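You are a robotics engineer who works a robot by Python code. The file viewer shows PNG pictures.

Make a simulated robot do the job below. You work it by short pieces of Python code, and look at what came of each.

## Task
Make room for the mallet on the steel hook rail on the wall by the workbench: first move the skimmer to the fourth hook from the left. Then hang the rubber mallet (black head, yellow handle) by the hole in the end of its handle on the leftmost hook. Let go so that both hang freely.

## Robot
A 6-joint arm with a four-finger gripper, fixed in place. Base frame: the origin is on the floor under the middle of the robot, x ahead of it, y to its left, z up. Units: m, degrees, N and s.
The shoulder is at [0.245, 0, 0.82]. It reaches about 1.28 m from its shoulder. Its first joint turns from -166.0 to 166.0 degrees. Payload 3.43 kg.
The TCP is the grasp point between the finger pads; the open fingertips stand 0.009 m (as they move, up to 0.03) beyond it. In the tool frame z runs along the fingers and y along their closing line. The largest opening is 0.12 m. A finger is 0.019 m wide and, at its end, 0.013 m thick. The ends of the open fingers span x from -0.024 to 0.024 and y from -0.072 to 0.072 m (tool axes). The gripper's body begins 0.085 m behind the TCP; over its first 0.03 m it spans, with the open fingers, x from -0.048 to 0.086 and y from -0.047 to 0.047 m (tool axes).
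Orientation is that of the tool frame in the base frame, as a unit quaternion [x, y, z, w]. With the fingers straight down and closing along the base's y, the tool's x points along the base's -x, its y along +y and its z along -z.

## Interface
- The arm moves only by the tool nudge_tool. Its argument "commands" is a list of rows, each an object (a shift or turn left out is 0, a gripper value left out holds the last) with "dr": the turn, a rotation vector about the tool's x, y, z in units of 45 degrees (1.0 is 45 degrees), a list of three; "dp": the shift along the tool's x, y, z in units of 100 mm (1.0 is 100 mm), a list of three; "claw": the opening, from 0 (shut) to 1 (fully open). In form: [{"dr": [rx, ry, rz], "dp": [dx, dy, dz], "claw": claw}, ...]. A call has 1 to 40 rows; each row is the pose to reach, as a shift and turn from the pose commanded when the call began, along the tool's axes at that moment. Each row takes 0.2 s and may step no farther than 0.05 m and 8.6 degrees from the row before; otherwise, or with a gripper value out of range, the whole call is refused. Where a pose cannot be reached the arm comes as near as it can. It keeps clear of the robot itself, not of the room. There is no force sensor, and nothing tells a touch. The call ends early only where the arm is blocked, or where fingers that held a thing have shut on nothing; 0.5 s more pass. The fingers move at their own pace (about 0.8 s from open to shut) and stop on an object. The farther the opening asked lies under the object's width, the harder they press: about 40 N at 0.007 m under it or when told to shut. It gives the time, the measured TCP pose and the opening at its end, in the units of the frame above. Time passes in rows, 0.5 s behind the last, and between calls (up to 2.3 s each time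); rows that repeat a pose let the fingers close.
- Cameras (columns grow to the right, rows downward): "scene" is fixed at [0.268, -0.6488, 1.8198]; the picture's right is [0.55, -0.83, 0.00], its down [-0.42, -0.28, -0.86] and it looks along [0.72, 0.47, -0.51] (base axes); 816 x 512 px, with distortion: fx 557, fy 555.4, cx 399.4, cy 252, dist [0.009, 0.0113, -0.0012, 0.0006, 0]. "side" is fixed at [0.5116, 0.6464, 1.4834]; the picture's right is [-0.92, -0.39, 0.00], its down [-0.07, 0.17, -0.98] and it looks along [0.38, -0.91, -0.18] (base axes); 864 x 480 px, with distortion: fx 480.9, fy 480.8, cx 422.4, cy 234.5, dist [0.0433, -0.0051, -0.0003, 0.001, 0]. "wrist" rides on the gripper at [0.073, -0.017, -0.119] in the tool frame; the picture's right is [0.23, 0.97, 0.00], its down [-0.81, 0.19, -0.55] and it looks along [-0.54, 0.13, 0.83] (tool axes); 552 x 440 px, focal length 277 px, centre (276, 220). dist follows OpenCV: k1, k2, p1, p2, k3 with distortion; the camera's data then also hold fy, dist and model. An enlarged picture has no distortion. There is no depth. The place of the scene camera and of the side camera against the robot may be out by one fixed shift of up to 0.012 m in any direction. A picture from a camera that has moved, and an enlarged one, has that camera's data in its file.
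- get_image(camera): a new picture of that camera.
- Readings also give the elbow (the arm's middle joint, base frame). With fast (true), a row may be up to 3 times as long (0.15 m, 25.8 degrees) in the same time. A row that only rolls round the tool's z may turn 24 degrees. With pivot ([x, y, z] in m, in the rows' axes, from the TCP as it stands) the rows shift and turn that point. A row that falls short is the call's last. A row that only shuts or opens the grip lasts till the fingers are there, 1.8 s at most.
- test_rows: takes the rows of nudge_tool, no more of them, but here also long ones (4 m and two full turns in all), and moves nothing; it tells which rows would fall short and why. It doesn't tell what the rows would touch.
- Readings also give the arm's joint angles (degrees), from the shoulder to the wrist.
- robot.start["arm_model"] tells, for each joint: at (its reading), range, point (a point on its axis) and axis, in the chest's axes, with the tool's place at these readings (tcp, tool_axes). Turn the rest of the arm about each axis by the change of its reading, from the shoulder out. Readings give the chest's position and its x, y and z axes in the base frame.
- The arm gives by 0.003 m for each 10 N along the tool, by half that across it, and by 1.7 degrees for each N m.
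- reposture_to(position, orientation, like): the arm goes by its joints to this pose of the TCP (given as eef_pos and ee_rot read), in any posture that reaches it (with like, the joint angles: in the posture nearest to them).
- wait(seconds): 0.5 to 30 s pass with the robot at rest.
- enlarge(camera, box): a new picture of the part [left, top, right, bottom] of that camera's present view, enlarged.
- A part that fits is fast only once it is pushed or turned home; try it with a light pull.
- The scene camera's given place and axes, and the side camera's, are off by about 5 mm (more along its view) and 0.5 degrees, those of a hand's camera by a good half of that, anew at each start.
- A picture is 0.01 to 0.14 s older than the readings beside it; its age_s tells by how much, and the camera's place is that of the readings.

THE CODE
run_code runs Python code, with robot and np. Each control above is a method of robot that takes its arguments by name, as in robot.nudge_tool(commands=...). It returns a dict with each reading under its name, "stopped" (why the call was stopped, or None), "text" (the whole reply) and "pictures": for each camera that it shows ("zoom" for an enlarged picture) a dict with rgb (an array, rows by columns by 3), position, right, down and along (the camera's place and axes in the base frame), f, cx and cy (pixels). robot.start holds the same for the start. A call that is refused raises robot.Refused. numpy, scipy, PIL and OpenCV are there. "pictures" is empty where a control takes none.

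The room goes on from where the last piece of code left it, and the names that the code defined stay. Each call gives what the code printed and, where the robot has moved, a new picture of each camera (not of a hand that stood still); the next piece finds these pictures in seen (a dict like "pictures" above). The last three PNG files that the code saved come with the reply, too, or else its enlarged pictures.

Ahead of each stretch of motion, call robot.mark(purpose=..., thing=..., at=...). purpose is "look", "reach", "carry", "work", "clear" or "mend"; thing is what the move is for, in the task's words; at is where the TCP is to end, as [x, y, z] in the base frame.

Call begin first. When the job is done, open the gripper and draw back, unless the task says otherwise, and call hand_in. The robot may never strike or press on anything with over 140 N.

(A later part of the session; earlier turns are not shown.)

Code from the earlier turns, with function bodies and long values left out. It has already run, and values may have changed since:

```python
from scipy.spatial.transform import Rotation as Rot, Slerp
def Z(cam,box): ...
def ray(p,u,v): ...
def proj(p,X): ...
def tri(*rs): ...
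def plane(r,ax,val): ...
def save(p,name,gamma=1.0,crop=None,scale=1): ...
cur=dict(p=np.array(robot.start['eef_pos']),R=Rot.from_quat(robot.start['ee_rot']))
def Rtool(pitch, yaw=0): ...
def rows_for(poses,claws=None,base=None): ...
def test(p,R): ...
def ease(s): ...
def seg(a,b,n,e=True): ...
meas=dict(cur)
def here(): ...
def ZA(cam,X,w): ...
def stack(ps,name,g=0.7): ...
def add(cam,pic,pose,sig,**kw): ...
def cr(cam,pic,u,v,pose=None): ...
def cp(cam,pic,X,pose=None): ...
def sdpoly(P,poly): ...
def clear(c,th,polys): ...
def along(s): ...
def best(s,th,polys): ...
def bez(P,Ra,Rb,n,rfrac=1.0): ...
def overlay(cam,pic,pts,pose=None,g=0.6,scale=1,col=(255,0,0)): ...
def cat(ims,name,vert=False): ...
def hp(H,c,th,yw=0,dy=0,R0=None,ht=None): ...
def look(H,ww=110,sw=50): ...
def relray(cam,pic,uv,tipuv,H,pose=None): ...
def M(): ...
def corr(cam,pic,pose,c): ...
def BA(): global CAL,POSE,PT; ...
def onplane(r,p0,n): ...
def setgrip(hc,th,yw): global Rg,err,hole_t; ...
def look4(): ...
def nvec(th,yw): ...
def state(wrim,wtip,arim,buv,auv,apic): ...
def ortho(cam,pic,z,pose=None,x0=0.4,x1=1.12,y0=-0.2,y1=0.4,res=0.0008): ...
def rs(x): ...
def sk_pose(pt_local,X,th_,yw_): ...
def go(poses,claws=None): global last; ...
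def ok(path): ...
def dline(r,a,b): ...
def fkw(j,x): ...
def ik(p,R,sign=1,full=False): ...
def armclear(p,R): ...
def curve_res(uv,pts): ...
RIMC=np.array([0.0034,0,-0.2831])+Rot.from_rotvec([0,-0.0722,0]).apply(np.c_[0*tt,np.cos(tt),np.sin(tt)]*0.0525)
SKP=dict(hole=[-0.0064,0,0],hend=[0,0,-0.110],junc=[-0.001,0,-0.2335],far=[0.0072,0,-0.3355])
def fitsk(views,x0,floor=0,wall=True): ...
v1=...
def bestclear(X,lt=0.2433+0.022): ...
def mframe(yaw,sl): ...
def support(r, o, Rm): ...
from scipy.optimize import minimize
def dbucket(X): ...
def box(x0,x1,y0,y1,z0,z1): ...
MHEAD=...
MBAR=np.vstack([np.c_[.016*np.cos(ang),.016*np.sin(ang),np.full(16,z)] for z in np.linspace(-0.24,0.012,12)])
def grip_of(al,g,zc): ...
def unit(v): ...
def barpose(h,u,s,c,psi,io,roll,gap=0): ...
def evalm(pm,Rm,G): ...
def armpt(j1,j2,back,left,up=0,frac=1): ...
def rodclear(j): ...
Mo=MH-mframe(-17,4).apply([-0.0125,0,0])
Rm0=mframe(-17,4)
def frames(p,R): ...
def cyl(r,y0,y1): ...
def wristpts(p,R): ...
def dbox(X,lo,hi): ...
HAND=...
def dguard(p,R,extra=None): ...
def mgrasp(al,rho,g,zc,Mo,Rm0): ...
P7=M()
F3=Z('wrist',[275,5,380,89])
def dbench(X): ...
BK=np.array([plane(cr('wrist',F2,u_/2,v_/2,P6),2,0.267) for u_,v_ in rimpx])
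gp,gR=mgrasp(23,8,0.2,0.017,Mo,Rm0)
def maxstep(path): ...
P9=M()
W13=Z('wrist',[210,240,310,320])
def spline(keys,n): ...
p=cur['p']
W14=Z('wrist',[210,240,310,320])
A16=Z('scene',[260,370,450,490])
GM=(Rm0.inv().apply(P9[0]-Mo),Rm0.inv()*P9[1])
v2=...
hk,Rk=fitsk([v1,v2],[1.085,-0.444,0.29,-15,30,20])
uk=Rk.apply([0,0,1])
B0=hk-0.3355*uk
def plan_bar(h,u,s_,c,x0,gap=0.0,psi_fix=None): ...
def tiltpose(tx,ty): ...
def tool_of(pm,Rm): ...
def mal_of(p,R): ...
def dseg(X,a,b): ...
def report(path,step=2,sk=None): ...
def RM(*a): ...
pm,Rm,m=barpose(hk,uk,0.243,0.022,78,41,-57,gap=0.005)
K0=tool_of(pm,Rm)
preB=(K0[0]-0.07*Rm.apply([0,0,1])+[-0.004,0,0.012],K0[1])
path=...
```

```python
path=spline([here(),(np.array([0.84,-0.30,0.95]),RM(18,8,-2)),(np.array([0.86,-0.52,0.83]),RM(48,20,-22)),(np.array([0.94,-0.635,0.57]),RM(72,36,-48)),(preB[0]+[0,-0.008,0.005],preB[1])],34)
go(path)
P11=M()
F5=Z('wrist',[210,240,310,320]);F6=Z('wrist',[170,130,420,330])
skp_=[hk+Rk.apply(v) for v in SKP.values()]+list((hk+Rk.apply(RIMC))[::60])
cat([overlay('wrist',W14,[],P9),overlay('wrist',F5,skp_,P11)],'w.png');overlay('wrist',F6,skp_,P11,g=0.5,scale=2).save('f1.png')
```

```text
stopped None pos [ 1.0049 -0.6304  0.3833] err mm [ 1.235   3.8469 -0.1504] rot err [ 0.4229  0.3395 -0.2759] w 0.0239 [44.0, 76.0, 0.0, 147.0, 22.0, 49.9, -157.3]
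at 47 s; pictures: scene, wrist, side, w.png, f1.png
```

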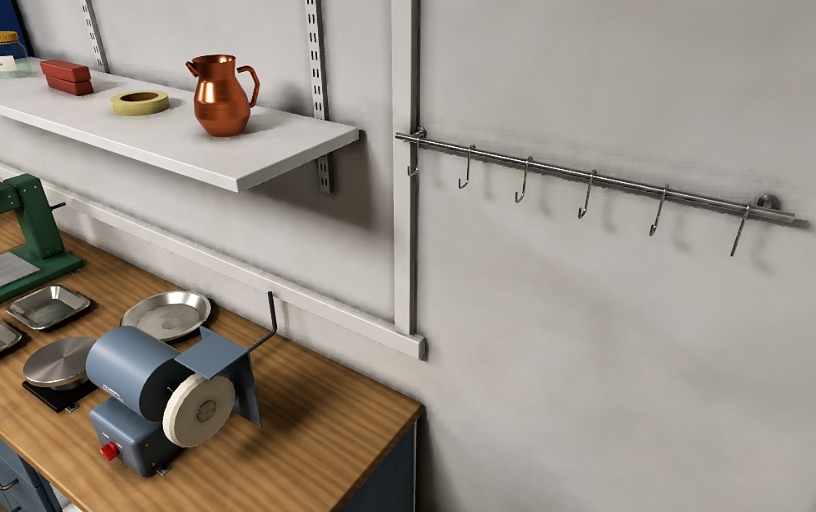

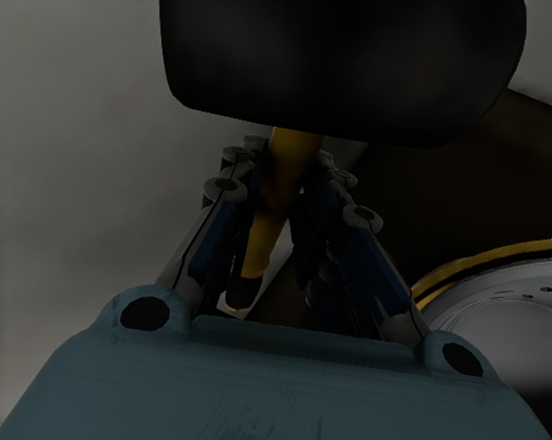

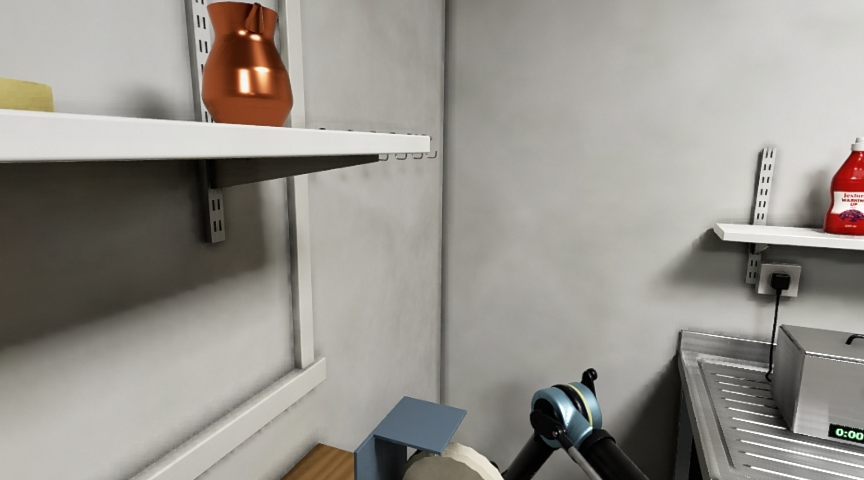

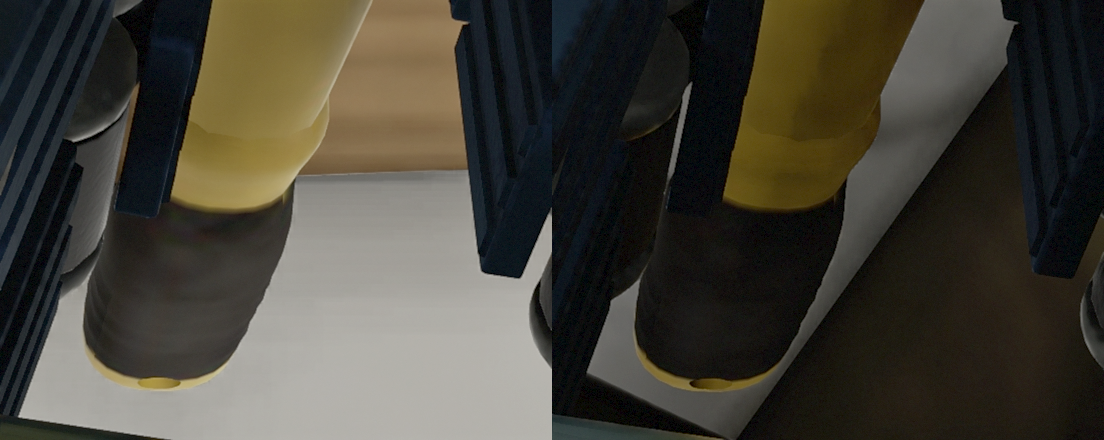

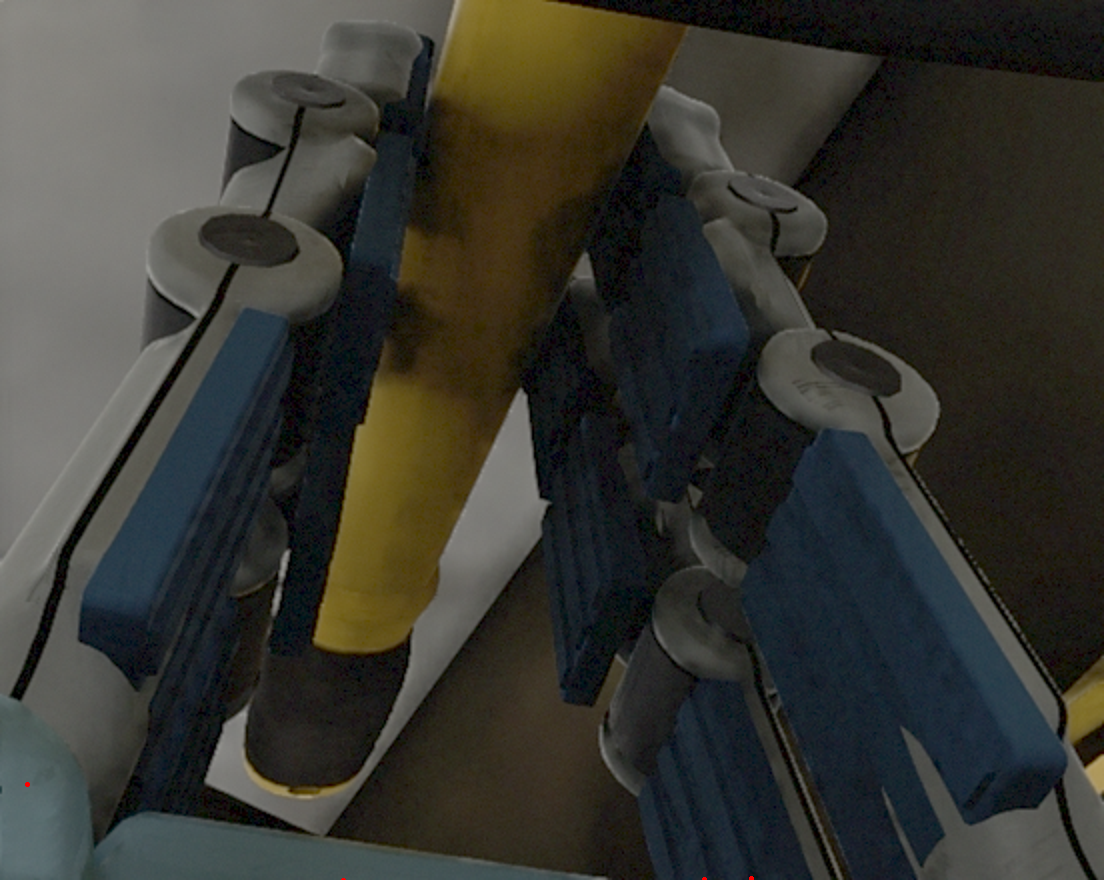

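```python
prof=[(0.0153,0.002,0.001),(0.011,0.008,0.004),(0.0,0.0119,0.0068),(-0.02,0.0127,0.0085),(-0.04,0.0124,0.009),(-0.06,0.0117,0.0085),(-0.075,0.0108,0.008),(-0.09,0.0097,0.0073),(-0.11,0.008,0.0065),(-0.111,0.005,0.003),(-0.13,0.005,0.003),(-0.15,0.005,0.003),(-0.19,0.005,0.003),(-0.23,0.005,0.003)]
a60=np.linspace(0,2*np.pi,60)
def sk_sil(h,Rk,cam,pic,pose):
    o=corr(cam,pic,pose,CAL)['position'];out=[]
    for z,w_,t_ in prof:
        X=h+Rk.apply(np.c_[t_*np.cos(a60),w_*np.sin(a60),np.full(60,z)]);nn=np.cross(Rk.apply([0,0,1]),X.mean(0)-o);k=X@nn;out+=[X[k.argmax()],X[k.argmin()]]
    return out+list((h+Rk.apply(RIMC))[::40])
wl=[[1.098,y,0] for y in np.arange(-0.7,-0.2,0.05)]
overlay('wrist',F6,sk_sil(hk,Rk,'wrist',F6,P11)+wl+[mal_of(*P11)[0]+mal_of(*P11)[1].apply([-0.0125,0,0])],P11,g=0.5,scale=2).save('f1.png')
overlay('wrist',seen['wrist'],sk_sil(hk,Rk,'wrist',F6,K0),K0,g=0.5,scale=2).save('f2.png')
for uv in ((880,58),(330,833)): print(plane(cr('wrist',F6,uv[0]/2,uv[1]/2,P11),2,0))
for uv in ((205,785),(325,835)): print(dline(cr('wrist',F6,uv[0]/2,uv[1]/2,P11),hk,B0))
```

```text
[ 1.1028 -0.7393  0.    ]
[ 1.1004 -0.3039  0.    ]
-0.011758074068973227
-0.010369660947232014
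at 47 s; pictures: f1.png, f2.png
```

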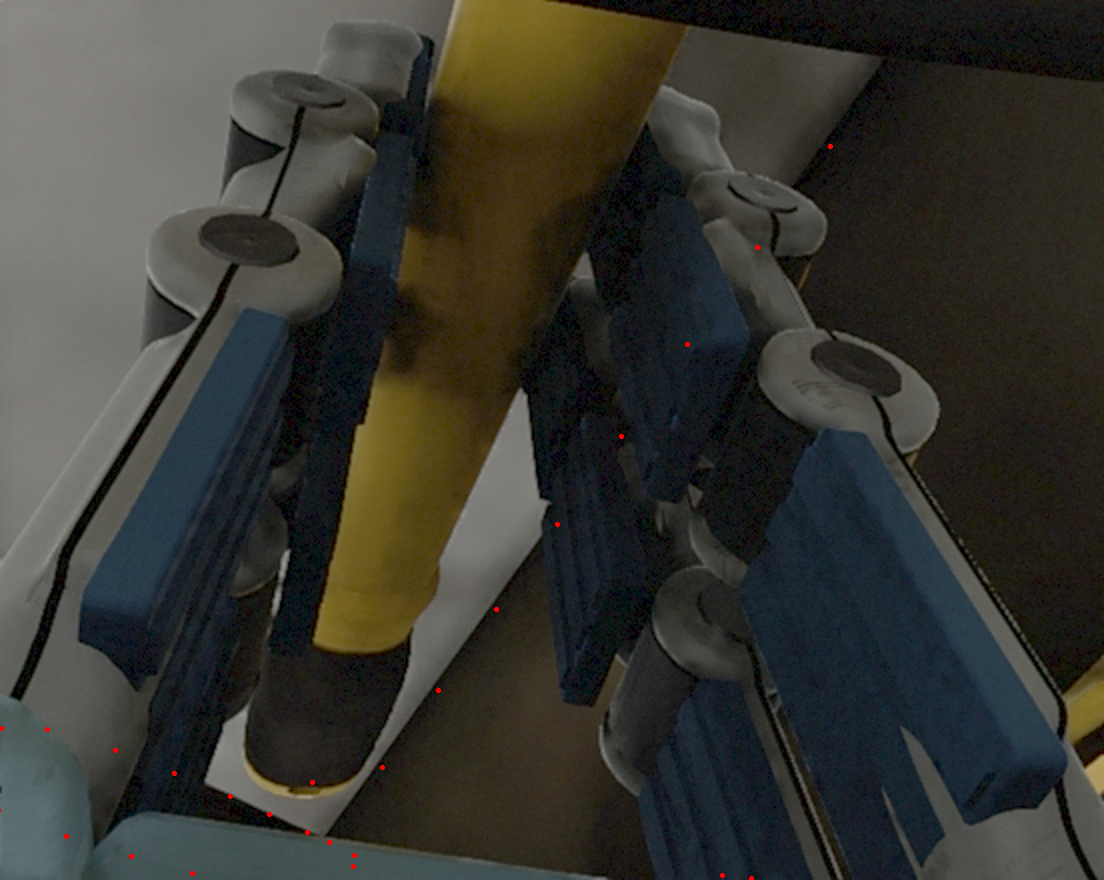

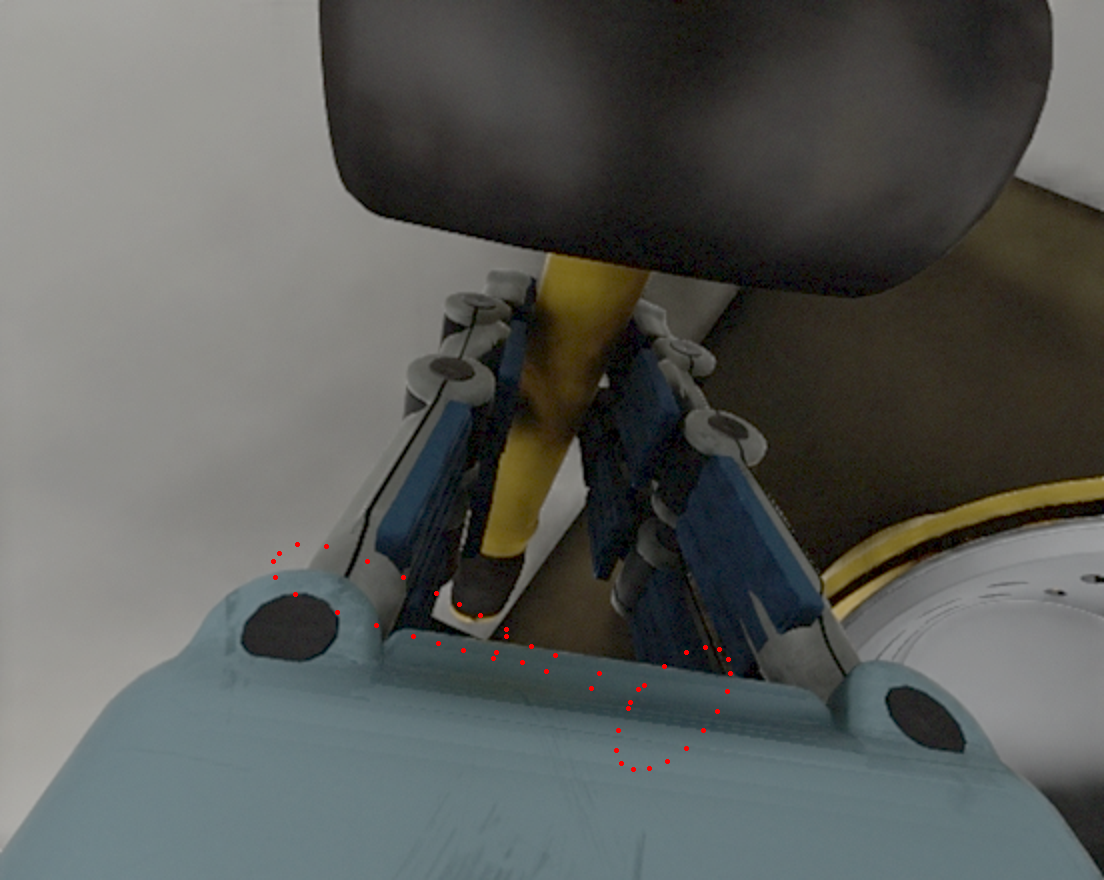

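```python
eB=np.array([0.0012,0.0045,0.0006])
pm,Rm,m=barpose(hk,uk,0.246,0.022,78.5,41.5,-56,gap=0.006);K0=tool_of(pm,Rm);b_=Rm.apply([0,0,1])
path=spline([here(),(K0[0]-0.045*b_-eB,K0[1]),(K0[0]-eB,K0[1])],10)
report([(p+eB,R) for p,R in path])
go(path)
def lookS(h,Rk):
    P=M();f=Z('wrist',[110,220,330,396]);pts=sk_sil(h,Rk,'wrist',f,P)
    overlay('wrist',f,pts,P,g=0.45,scale=2).save('f1.png');overlay('wrist',robot.get_image(camera='wrist')['pictures']['wrist'],pts+list(BK),P,g=0.5,scale=2).save('f2.png');return f,P
F7,P12=lookS(hk,Rk)
```

```text
[ 1.0089 -0.6234  0.3738] [  43.3   76.9  147.6   21.2   49.4 -156.8   76.7] arm 63 197 rod 40 bench 237 wall 28 bucket 69 sk 26 174 guard 504
[ 1.014  -0.6127  0.3594] [  42.4   78.1  148.4   20.    49.2 -155.5   76.9] arm 57 189 rod 33 bench 229 wall 24 bucket 61 sk 18 159 guard 502
[ 1.0182 -0.5992  0.3445] [  41.5   79.3  149.6   19.2   48.9 -154.3   76.9] arm 50 182 rod 25 bench 220 wall 20 bucket 55 sk 14 141 guard 499
[ 1.0211 -0.5851  0.3319] [  40.6   80.2  150.9   18.4   48.6 -153.2   76.7] arm 45 175 rod 20 bench 210 wall 17 bucket 51 sk 15 123 guard 495
[ 1.0225 -0.5748  0.3238] [  40.    80.8  151.8   17.9   48.4 -152.4   76.6] arm 41 170 rod 16 bench 203 wall 16 bucket 47 sk 15 111 guard 492
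stopped stopped in row 10: the arm was blocked; the commanded pose is now the measured one pos [ 1.007  -0.5987  0.3359] err mm [-14.2518 -19.4445  12.7058] rot err [ 0.1114  0.1336 -0.035 ] w 0.0239 [42.0, 79.6, 0.0, 150.8, 19.6, 49.2, -154.8]
time: 50.5
eef_pos: [1.007, -0.5987, 0.3359]
ee_rot: [0.74, -0.561, 0.358, -0.103]
width: 0.0239
joint angles: [42.0, 79.6, 0.0, 150.8, 19.6, 49.2, -154.8]
elbow: [0.6109, -0.3269, 0.912]
joints allow a turn about the tool's z of: [320.0, -10.0]
chest position: [0.2566, 0.0004, 0.8169]
chest axes: [[0.9999, -0.0003, -0.0136], [0.0003, 1.0, 0.0002], [0.0136, -0.0002, 0.9999]]
stopped in row 10: the arm was blocked; the commanded pose is now the measured one
at 51 s; pictures: scene, wrist, side, f1.png, f2.png
```

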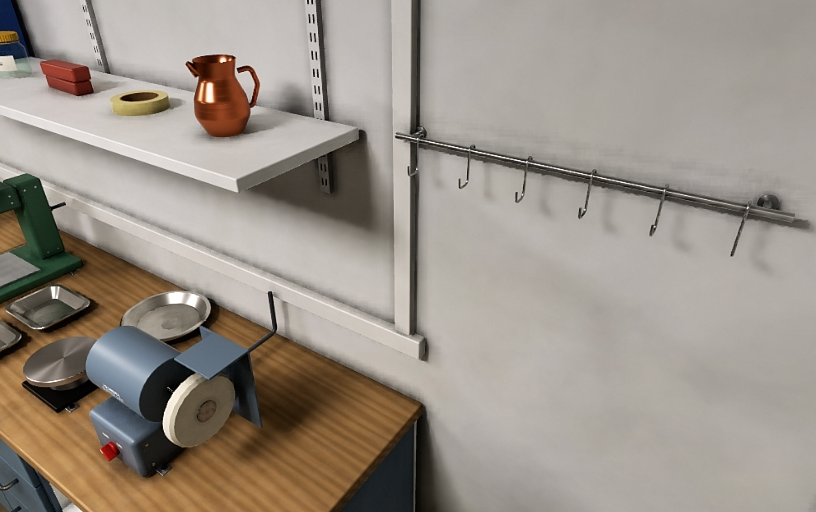

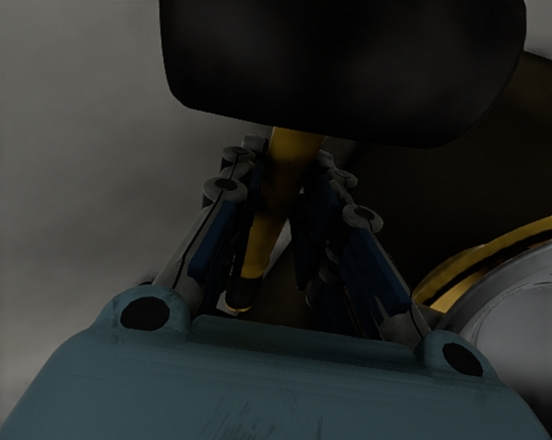

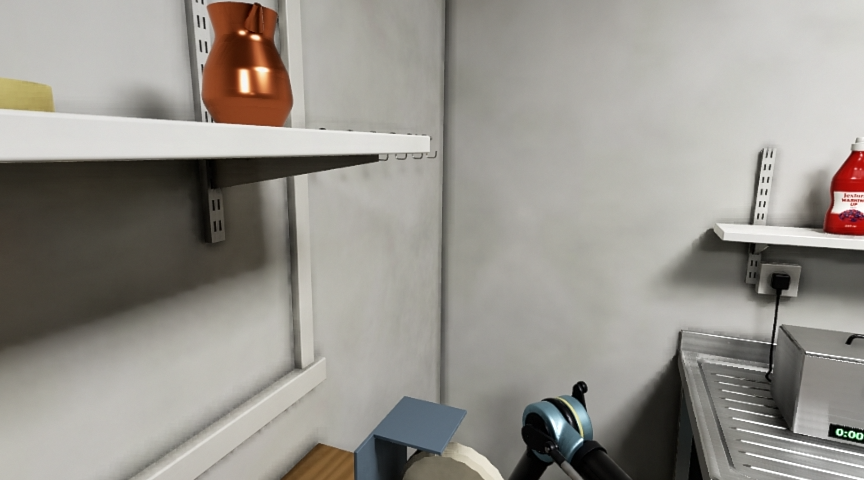

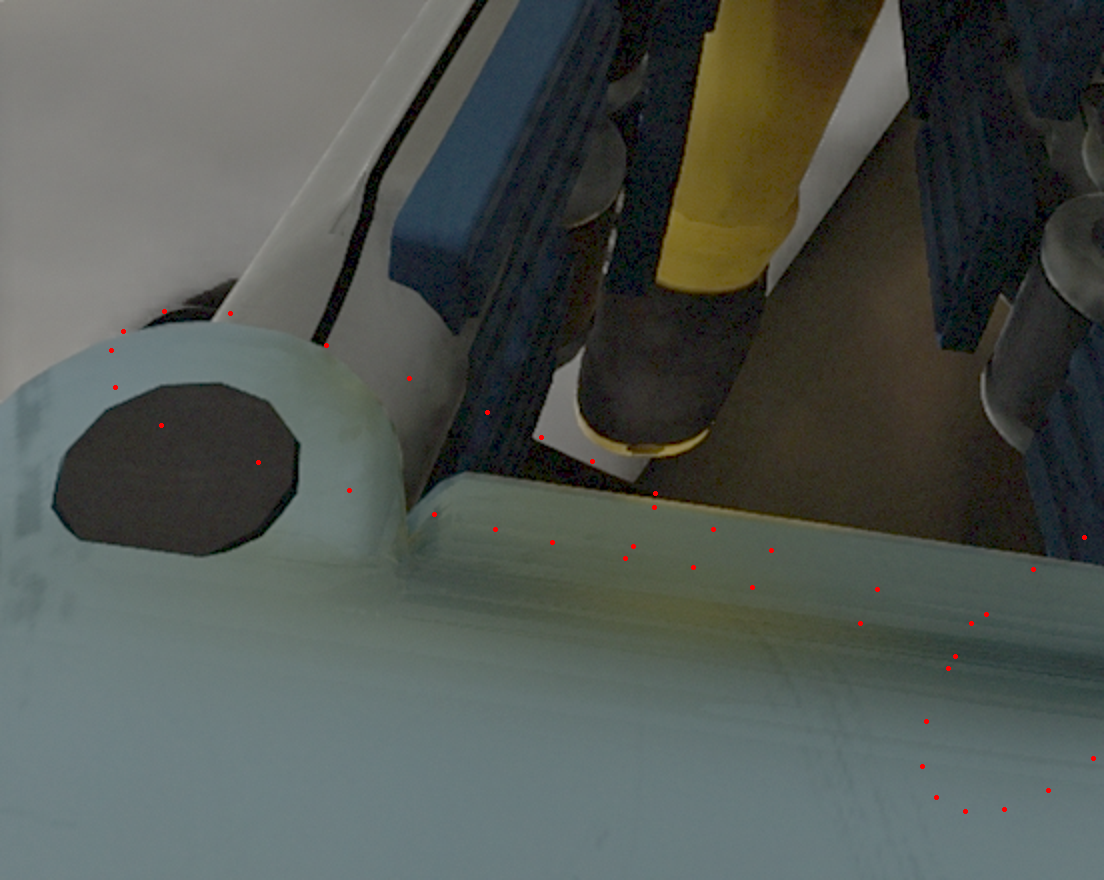

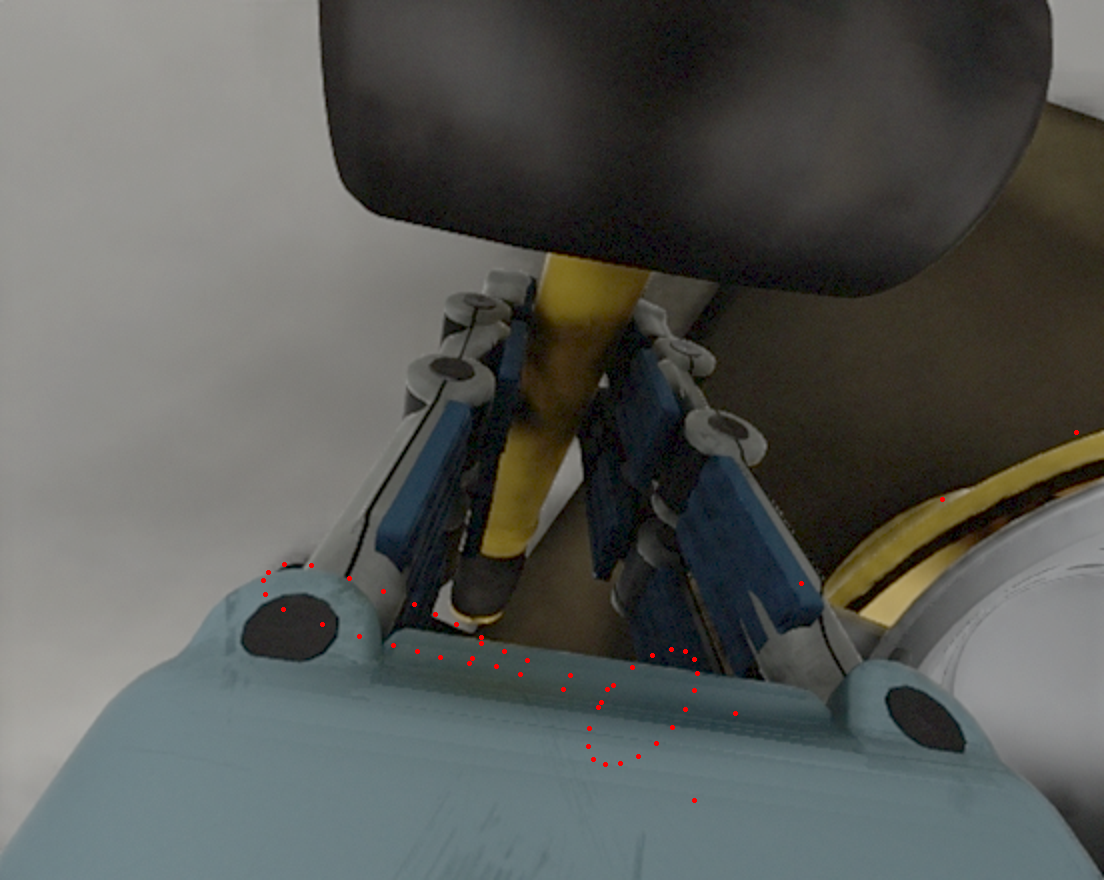

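```python
report([M()]);report([P11])
def opt(G,s_,c,cmin,j2max,x0=(70,42,-50),h=None,u=None):
    h=hk if h is None else h;u=uk if u is None else u
    def f(x):
        pm,Rm,m=barpose(h,u,s_,c,*x,gap=0.003);p,R,j,c1,wl,bk=evalm(pm,Rm,G)
        return abs(m)+3*max(0,cmin-c1)+10*max(0,j[1]-j2max)+3*max(0,5-wl)+2*max(0,10-bk)+3*max(0,abs(j[5])-168)+3*max(0,j[2]-165)
    x0=np.array(x0,float)
    o=minimize(f,x0,method='Nelder-Mead',options=dict(maxfev=350,initial_simplex=np.vstack([x0,x0+np.diag([-8,5,12])])))
    pm,Rm,m=barpose(h,u,s_,c,*o.x,gap=0.003);e=evalm(pm,Rm,G);print(s_,c,np.round(o.x,1),round(m,1),e[0],e[2],np.round(e[3:]));return o.x
for cmin,j2m in ((60,79),(60,82)):
    print(cmin,j2m)
    for s_ in (0.245,0.26,0.275):
        opt(GM,s_,0.008,cmin,j2m)
    for al,g in ((45,0.2),(25,0.275),(45,0.275)):
        print(al,g,end=' ');opt(grip_of(al,g,0.015),0.25,0.012,cmin,j2m)
```

```text
[ 1.007  -0.5987  0.3359] [  42.    79.7  150.9   19.5   49.2 -154.8   76.5] arm 52 184 rod 23 bench 221 wall 31 bucket 42 sk 11 142 guard 503
[ 1.0049 -0.6304  0.3833] [  43.9   76.1  147.    21.9   49.9 -157.1   76.6] arm 67 202 rod 45 bench 242 wall 31 bucket 75 sk 32 185 guard 505
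60 79
0.245 0.008 [ 68.5  32.1 -62.2] -24.5 [ 0.986  -0.5939  0.3078] [  43.7   82.8  155.5   26.7   47.1 -149.7   75.8] [59. 18. 13.]
0.26 0.008 [ 69.3  37.6 -60. ] -27.7 [ 1.     -0.5872  0.3358] [  41.4   79.3  154.2   18.6   45.8 -146.2   74.7] [50. 11. 42.]
0.275 0.008 [ 73.   42.3 -67.8] -28.8 [ 1.0183 -0.5837  0.359 ] [  41.8   79.   154.    28.    42.5 -162.3   74.6] [53.  4. 65.]
45 0.2 0.25 0.012 [ 68.7  43.  -48.3] -32.1 [ 1.     -0.5783  0.3386] [  43.3   79.   145.4   25.4   65.  -152.4   78.7] [60. 17. 42.]
25 0.275 0.25 0.012 [ 81.8  38.  -38.6] -19.3 [ 1.0242 -0.6482  0.3708] [  43.4   79.   138.9   17.1   58.1 -150.9   81.5] [60.  6. 72.]
45 0.275 0.25 0.012 [ 81.6  45.1 -38.5] -25.7 [ 1.0261 -0.6323  0.397 ] [  44.1   79.   130.8   21.7   72.3 -156.8   84.6] [63.  5. 83.]
60 82
0.245 0.008 [ 72.7  36.9 -67.2] -24.9 [ 0.9988 -0.5897  0.3201] [  43.8   82.9  155.3   32.5   45.6 -162.1   75.9] [60. 19. 21.]
0.26 0.008 [ 70.6  34.9 -67.1] -24.9 [ 1.0003 -0.5937  0.3269] [  43.8   82.3  154.8   32.1   45.3 -158.8   75.9] [60. 11. 29.]
0.275 0.008 [ 75.7  37.4 -69.1] -23.1 [ 1.023  -0.5955  0.3454] [  43.9   82.   151.6   37.    46.6 -168.    77.2] [60.  3. 52.]
45 0.2 0.25 0.012 [ 75.7  41.4 -47. ] -26.3 [ 1.0167 -0.5862  0.334 ] [  43.9   82.   140.6   28.6   69.3 -158.1   82. ] [60. 17. 51.]
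25 0.275 0.25 0.012 [ 82.2  33.7 -35.8] -15.7 [ 1.025  -0.6592  0.3549] [  44.2   82.   135.7   18.3   62.1 -149.    83.9] [62.  5. 67.]
45 0.275 0.25 0.012 [ 81.8  41.8 -38.2] -22.7 [ 1.0261 -0.6423  0.3857] [  45.1   82.   128.6   24.2   74.7 -157.    86.3] [66.  5. 78.]
at 51 s; pictures: none, as the robot has not moved
```

```python
def barparams(pose,h,u):
    pm,Rm=mal_of(*pose);b=Rm.apply([0,0,1]);N=unit(np.cross(u,b))
    t=np.linalg.solve(np.c_[u,b,-N],pm-h);e=Rm.as_euler('ZYZ',degrees=True)
    return np.array([t[0]+0.3355,t[1],e[0],e[1]-90,e[2],t[2]-0.0235])
print(barparams(M(),hk,uk))
x0=opt(GM,0.262,0.012,58,81.3)
for t_,x_ in (((30,-7.3),[78,36,-60]),((26,-5.8),[83,36,-58]),((20,-3.5),[90,38,-52]),((13,1),[103,42,-45]),((8.2,4.1),[115,52,-30])):
    h_,u_=tiltpose(*t_);print(t_,end=' ');opt(GM,0.262,0.012,60,81,x_,h_,u_)
```

```text
[  0.2297  -0.0152  78.6002  41.4173 -55.7957   0.0039]
0.262 0.012 [ 73.6  36.2 -66.5] -23.7 [ 1.0113 -0.591   0.3298] [  43.4   82.3  153.3   32.6   46.4 -161.6   76.6] [58.  9. 36.]
(30, -7.3) 0.262 0.012 [ 76.5  35.1 -63.9] -19.7 [ 1.0074 -0.588   0.3369] [  43.8   81.   152.6   32.7   49.3 -161.9   76.3] [60. 21. 43.]
(26, -5.8) 0.262 0.012 [ 88.4  34.3 -58.3] -7.9 [ 1.0269 -0.5846  0.3455] [  43.8   81.   146.6   34.3   57.5 -168.    79. ] [60.  7. 62.]
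(20, -3.5) 0.262 0.012 [ 92.3  29.9 -54.3] -0.0 [ 1.0161 -0.5794  0.3471] [  44.5   80.5  145.    34.5   63.5 -166.9   79.5] [64. 13. 57.]
(13, 1) 0.262 0.012 [102.2  33.8 -45.5] -1.0 [ 1.0151 -0.5429  0.371 ] [  41.5   75.4  145.1   26.6   66.1 -168.    77.1] [60.  5. 75.]
(8.2, 4.1) 0.262 0.012 [145.2  71.4  -8.7] 0.0 [ 1.0061 -0.3915  0.446 ] [  25.7   63.4  163.8   -8.9   41.6 -167.5   60.3] [86. 12. 96.]
at 51 s; pictures: none, as the robot has not moved
```

```python
def barpath(keys,n,e):
    # keys: (tx,ty,s,c,psi,io,roll,gap)
    from scipy.interpolate import PchipInterpolator
    keys=np.array(keys,float);f=PchipInterpolator(np.linspace(0,1,len(keys)),keys);out=[]
    for i in range(1,n+1):
        s=i/n;k=f(0.5*s+0.5*ease(s));h,u=tiltpose(k[0],k[1]);pm,Rm,m=barpose(h,u,*k[2:7],gap=k[7]);p,R=tool_of(pm,Rm);out.append((p-e,R))
    return out
th0=np.degrees(np.arccos(uk[2]));T0=th0*unit(uk[:2]);print(T0)
k0=np.r_[T0,barparams(here(),hk,uk)]
k1=np.r_[T0,0.258,0.002,73,38.3,-65,0.0055]
path=barpath([k0,k1],8,np.zeros(3));report(path,1)
go(path)
print(barparams(M(),hk,uk))
F7,P12=lookS(hk,Rk)
```

```text
[33.443  -8.7933]
[ 1.007  -0.5985  0.336 ] [  42.1   79.8  151.1   20.2   48.9 -155.2   76.4] arm 53 185 rod 23 bench 221 wall 30 bucket 42 sk 11 142 guard 504
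[ 1.007  -0.5982  0.3362] [  42.2   79.9  151.4   21.3   48.5 -155.7   76.3] arm 53 186 rod 22 bench 222 wall 27 bucket 43 sk 12 142 guard 505
[ 1.0071 -0.5977  0.3363] [  42.4   80.1  151.7   22.6   48.  -156.3   76.3] arm 54 186 rod 21 bench 222 wall 25 bucket 43 sk 12 142 guard 506
[ 1.0072 -0.5972  0.3366] [  42.6   80.3  152.1   24.    47.4 -157.    76.2] arm 54 187 rod 20 bench 223 wall 22 bucket 44 sk 12 141 guard 508
[ 1.0073 -0.5966  0.3368] [  42.7   80.5  152.5   25.4   46.8 -157.6   76.1] arm 55 188 rod 19 bench 223 wall 19 bucket 43 sk 13 141 guard 510
[ 1.0075 -0.596   0.337 ] [  42.9   80.7  152.9   26.7   46.3 -158.3   76. ] arm 55 189 rod 18 bench 224 wall 16 bucket 43 sk 14 140 guard 511
[ 1.0077 -0.5954  0.3373] [  43.    80.9  153.2   27.7   45.8 -158.8   75.9] arm 56 189 rod 17 bench 224 wall 14 bucket 42 sk 15 140 guard 512
[ 1.0079 -0.595   0.3374] [  43.    81.   153.4   28.5   45.5 -159.2   75.9] arm 56 189 rod 16 bench 224 wall 12 bucket 42 sk 14 139 guard 513
stopped None pos [ 1.0107 -0.5955  0.3388] err mm [ 2.848  -0.5172  1.3935] rot err [-0.1318  0.208  -0.0917] w 0.0239 [42.9, 80.8, 0.0, 153.1, 28.1, 45.5, -158.8]
[  0.2606   0.0027  73.0355  38.4868 -64.7952   0.0072]
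at 53 s; pictures: scene, wrist, side, f1.png, f2.png
```

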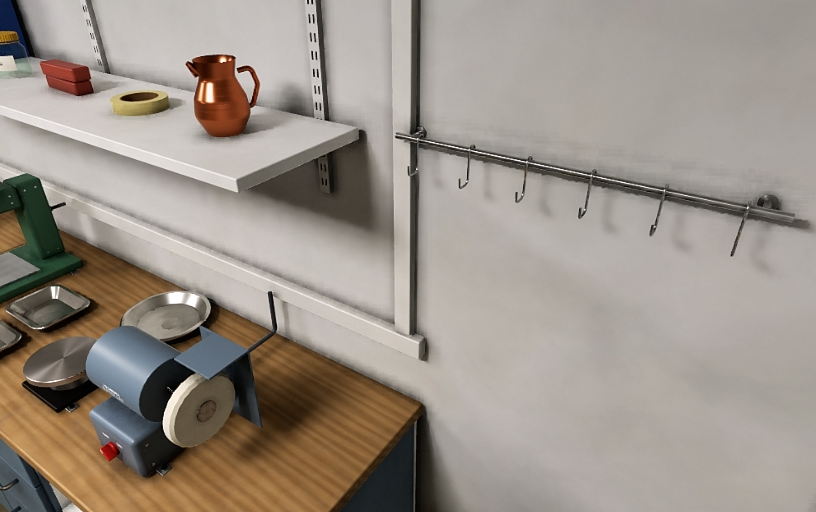

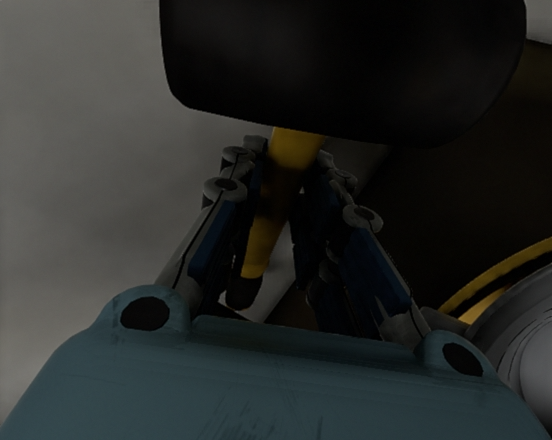

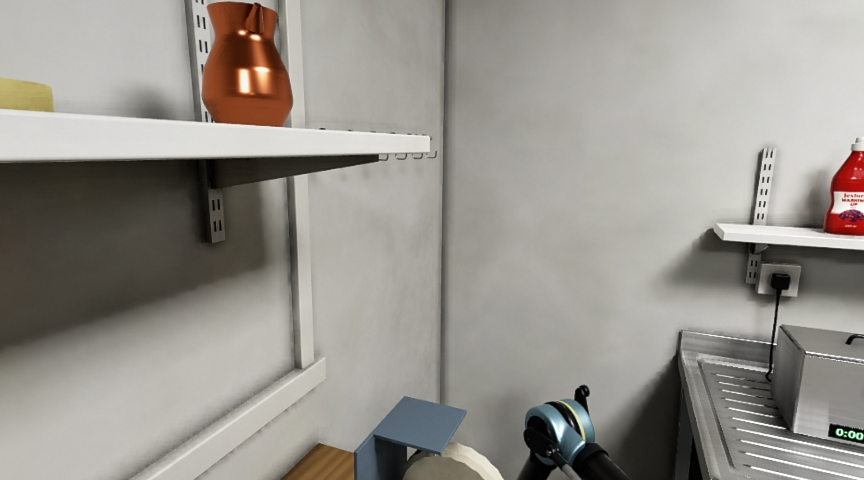

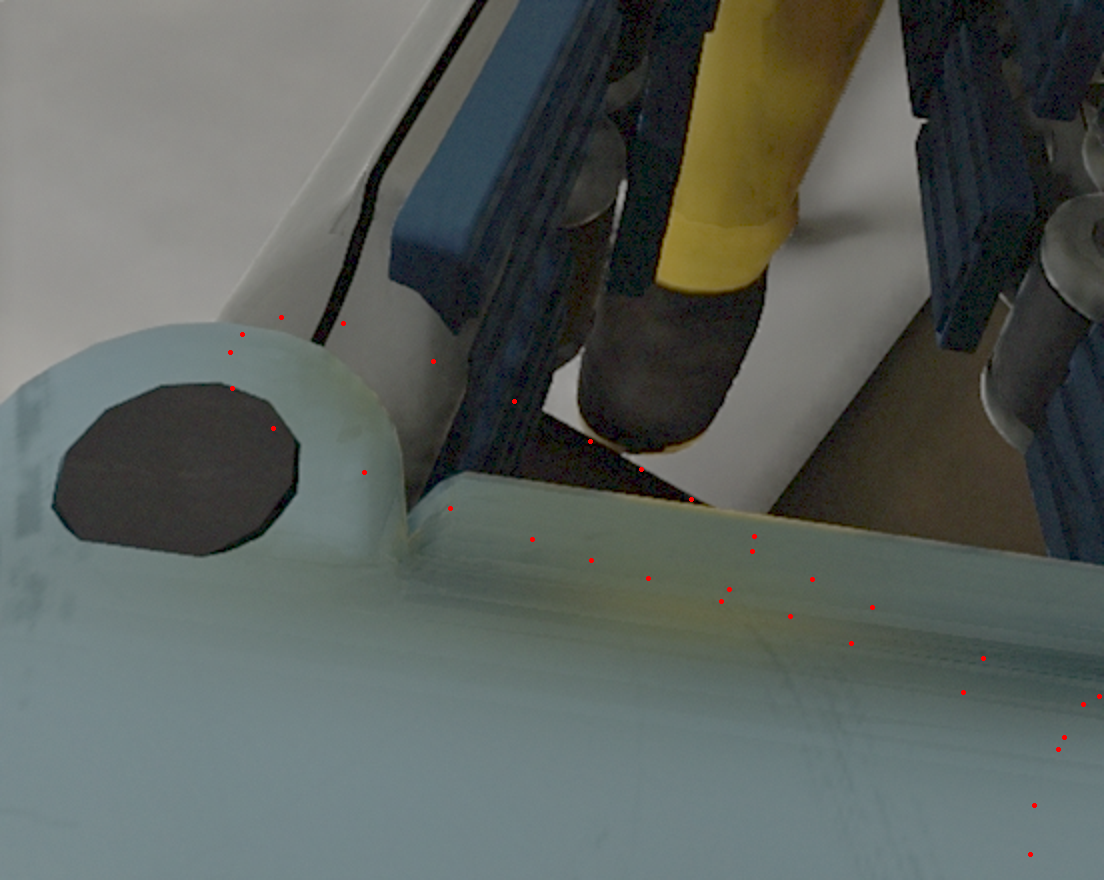

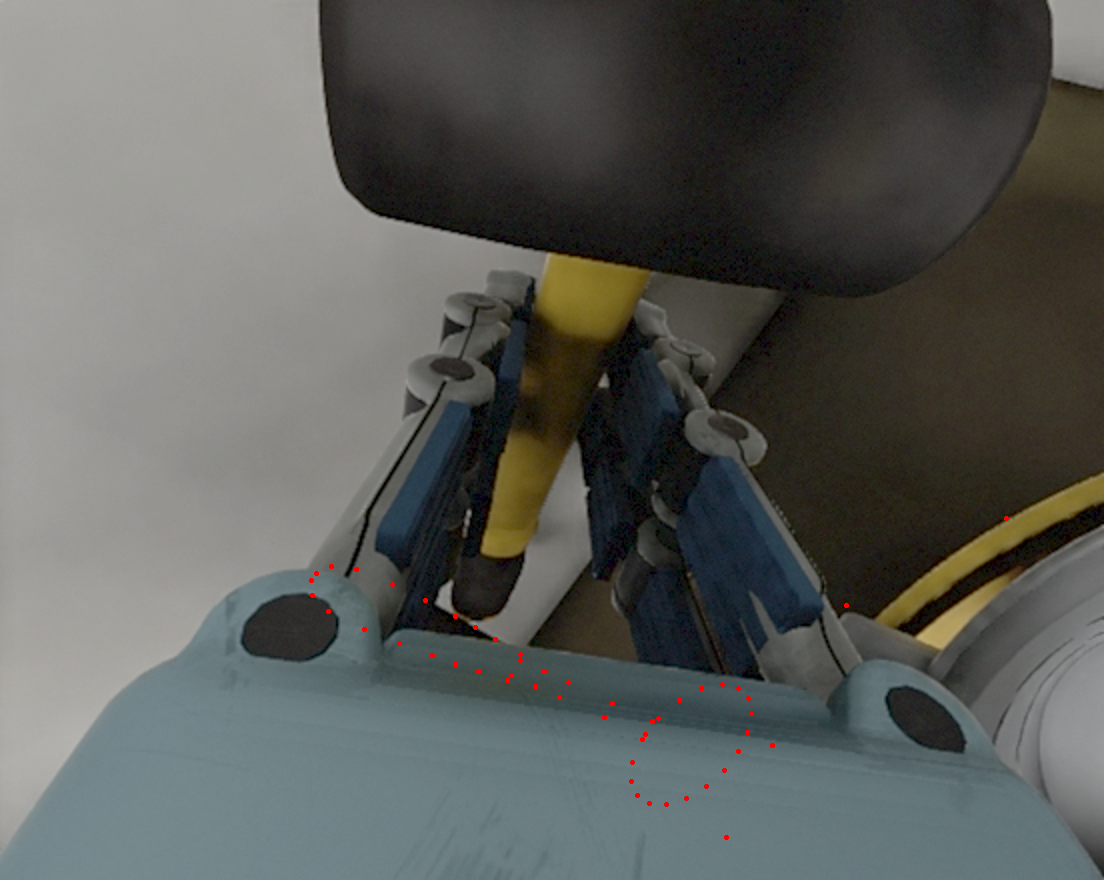

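```python
eB=meas['p']-cur['p']
k0=np.r_[T0,barparams((cur['p']+eB,cur['R']),hk,uk)]
keys=[k0,np.r_[T0,0.2605,0.0095,73.2,38.6,-66,0.005],np.r_[T0,0.2605,0.013,73.5,38.5,-66.3,0.001],[32.2,-8.5,0.2605,0.013,74.8,37.8,-66,0],[30.8,-8.2,0.2605,0.013,77,37,-65,0]]
path=barpath(keys,11,eB);report([(p+eB,R) for p,R in path])
go(path);kk=np.array(keys[-1])
def Rk_of(u,facing):
    n_=np.array([np.cos(np.radians(facing)),np.sin(np.radians(facing)),0]);n_=unit(n_-np.array([0,0,1])*(n_@u)/u[2]);return Rot.from_matrix(np.c_[n_,np.cross(u,n_),u])
h_,u_=tiltpose(*kk[:2]);print(barparams(M(),h_,u_))
F8,P13=lookS(h_,Rk_of(u_,10))
```

```text
[ 1.0109 -0.5938  0.3379] [  42.9   81.1  153.2   28.7   45.3 -159.4   76. ] arm 55 188 rod 16 bench 223 wall 9 bucket 43 sk 14 137 guard 513
[ 1.0111 -0.5895  0.3358] [  42.8   81.3  153.8   29.4   45.  -160.3   75.8] arm 55 187 rod 14 bench 221 wall 9 bucket 41 sk 12 133 guard 512
[ 1.0102 -0.5849  0.3351] [  42.7   81.3  154.3   29.9   45.  -160.9   75.6] arm 54 187 rod 14 bench 219 wall 11 bucket 40 sk 9 128 guard 511
[ 1.0089 -0.5845  0.3365] [  43.    81.1  154.2   31.1   45.8 -162.    75.6] arm 56 189 rod 16 bench 221 wall 14 bucket 41 sk 4 129 guard 512
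[ 1.0084 -0.5854  0.3379] [  43.4   81.   153.6   32.3   47.1 -163.3   75.8] arm 58 191 rod 16 bench 226 wall 18 bucket 42 sk 0 130 guard 515
[ 1.009  -0.5863  0.3388] [  43.6   81.   153.    33.    48.3 -164.1   76.1] arm 59 193 rod 16 bench 229 wall 21 bucket 43 sk 2 130 guard 517
stopped None pos [ 1.0081 -0.5878  0.339 ] err mm [ 1.907  -2.0313  1.5587] rot err [ 0.0972 -0.0389 -0.0741] w 0.0239 [43.7, 80.9, 0.0, 153.1, 33.0, 48.3, -164.1]
[  0.2597   0.0112  76.9139  36.8966 -65.02     0.0001]
at 56 s; pictures: scene, wrist, side, f1.png, f2.png
```

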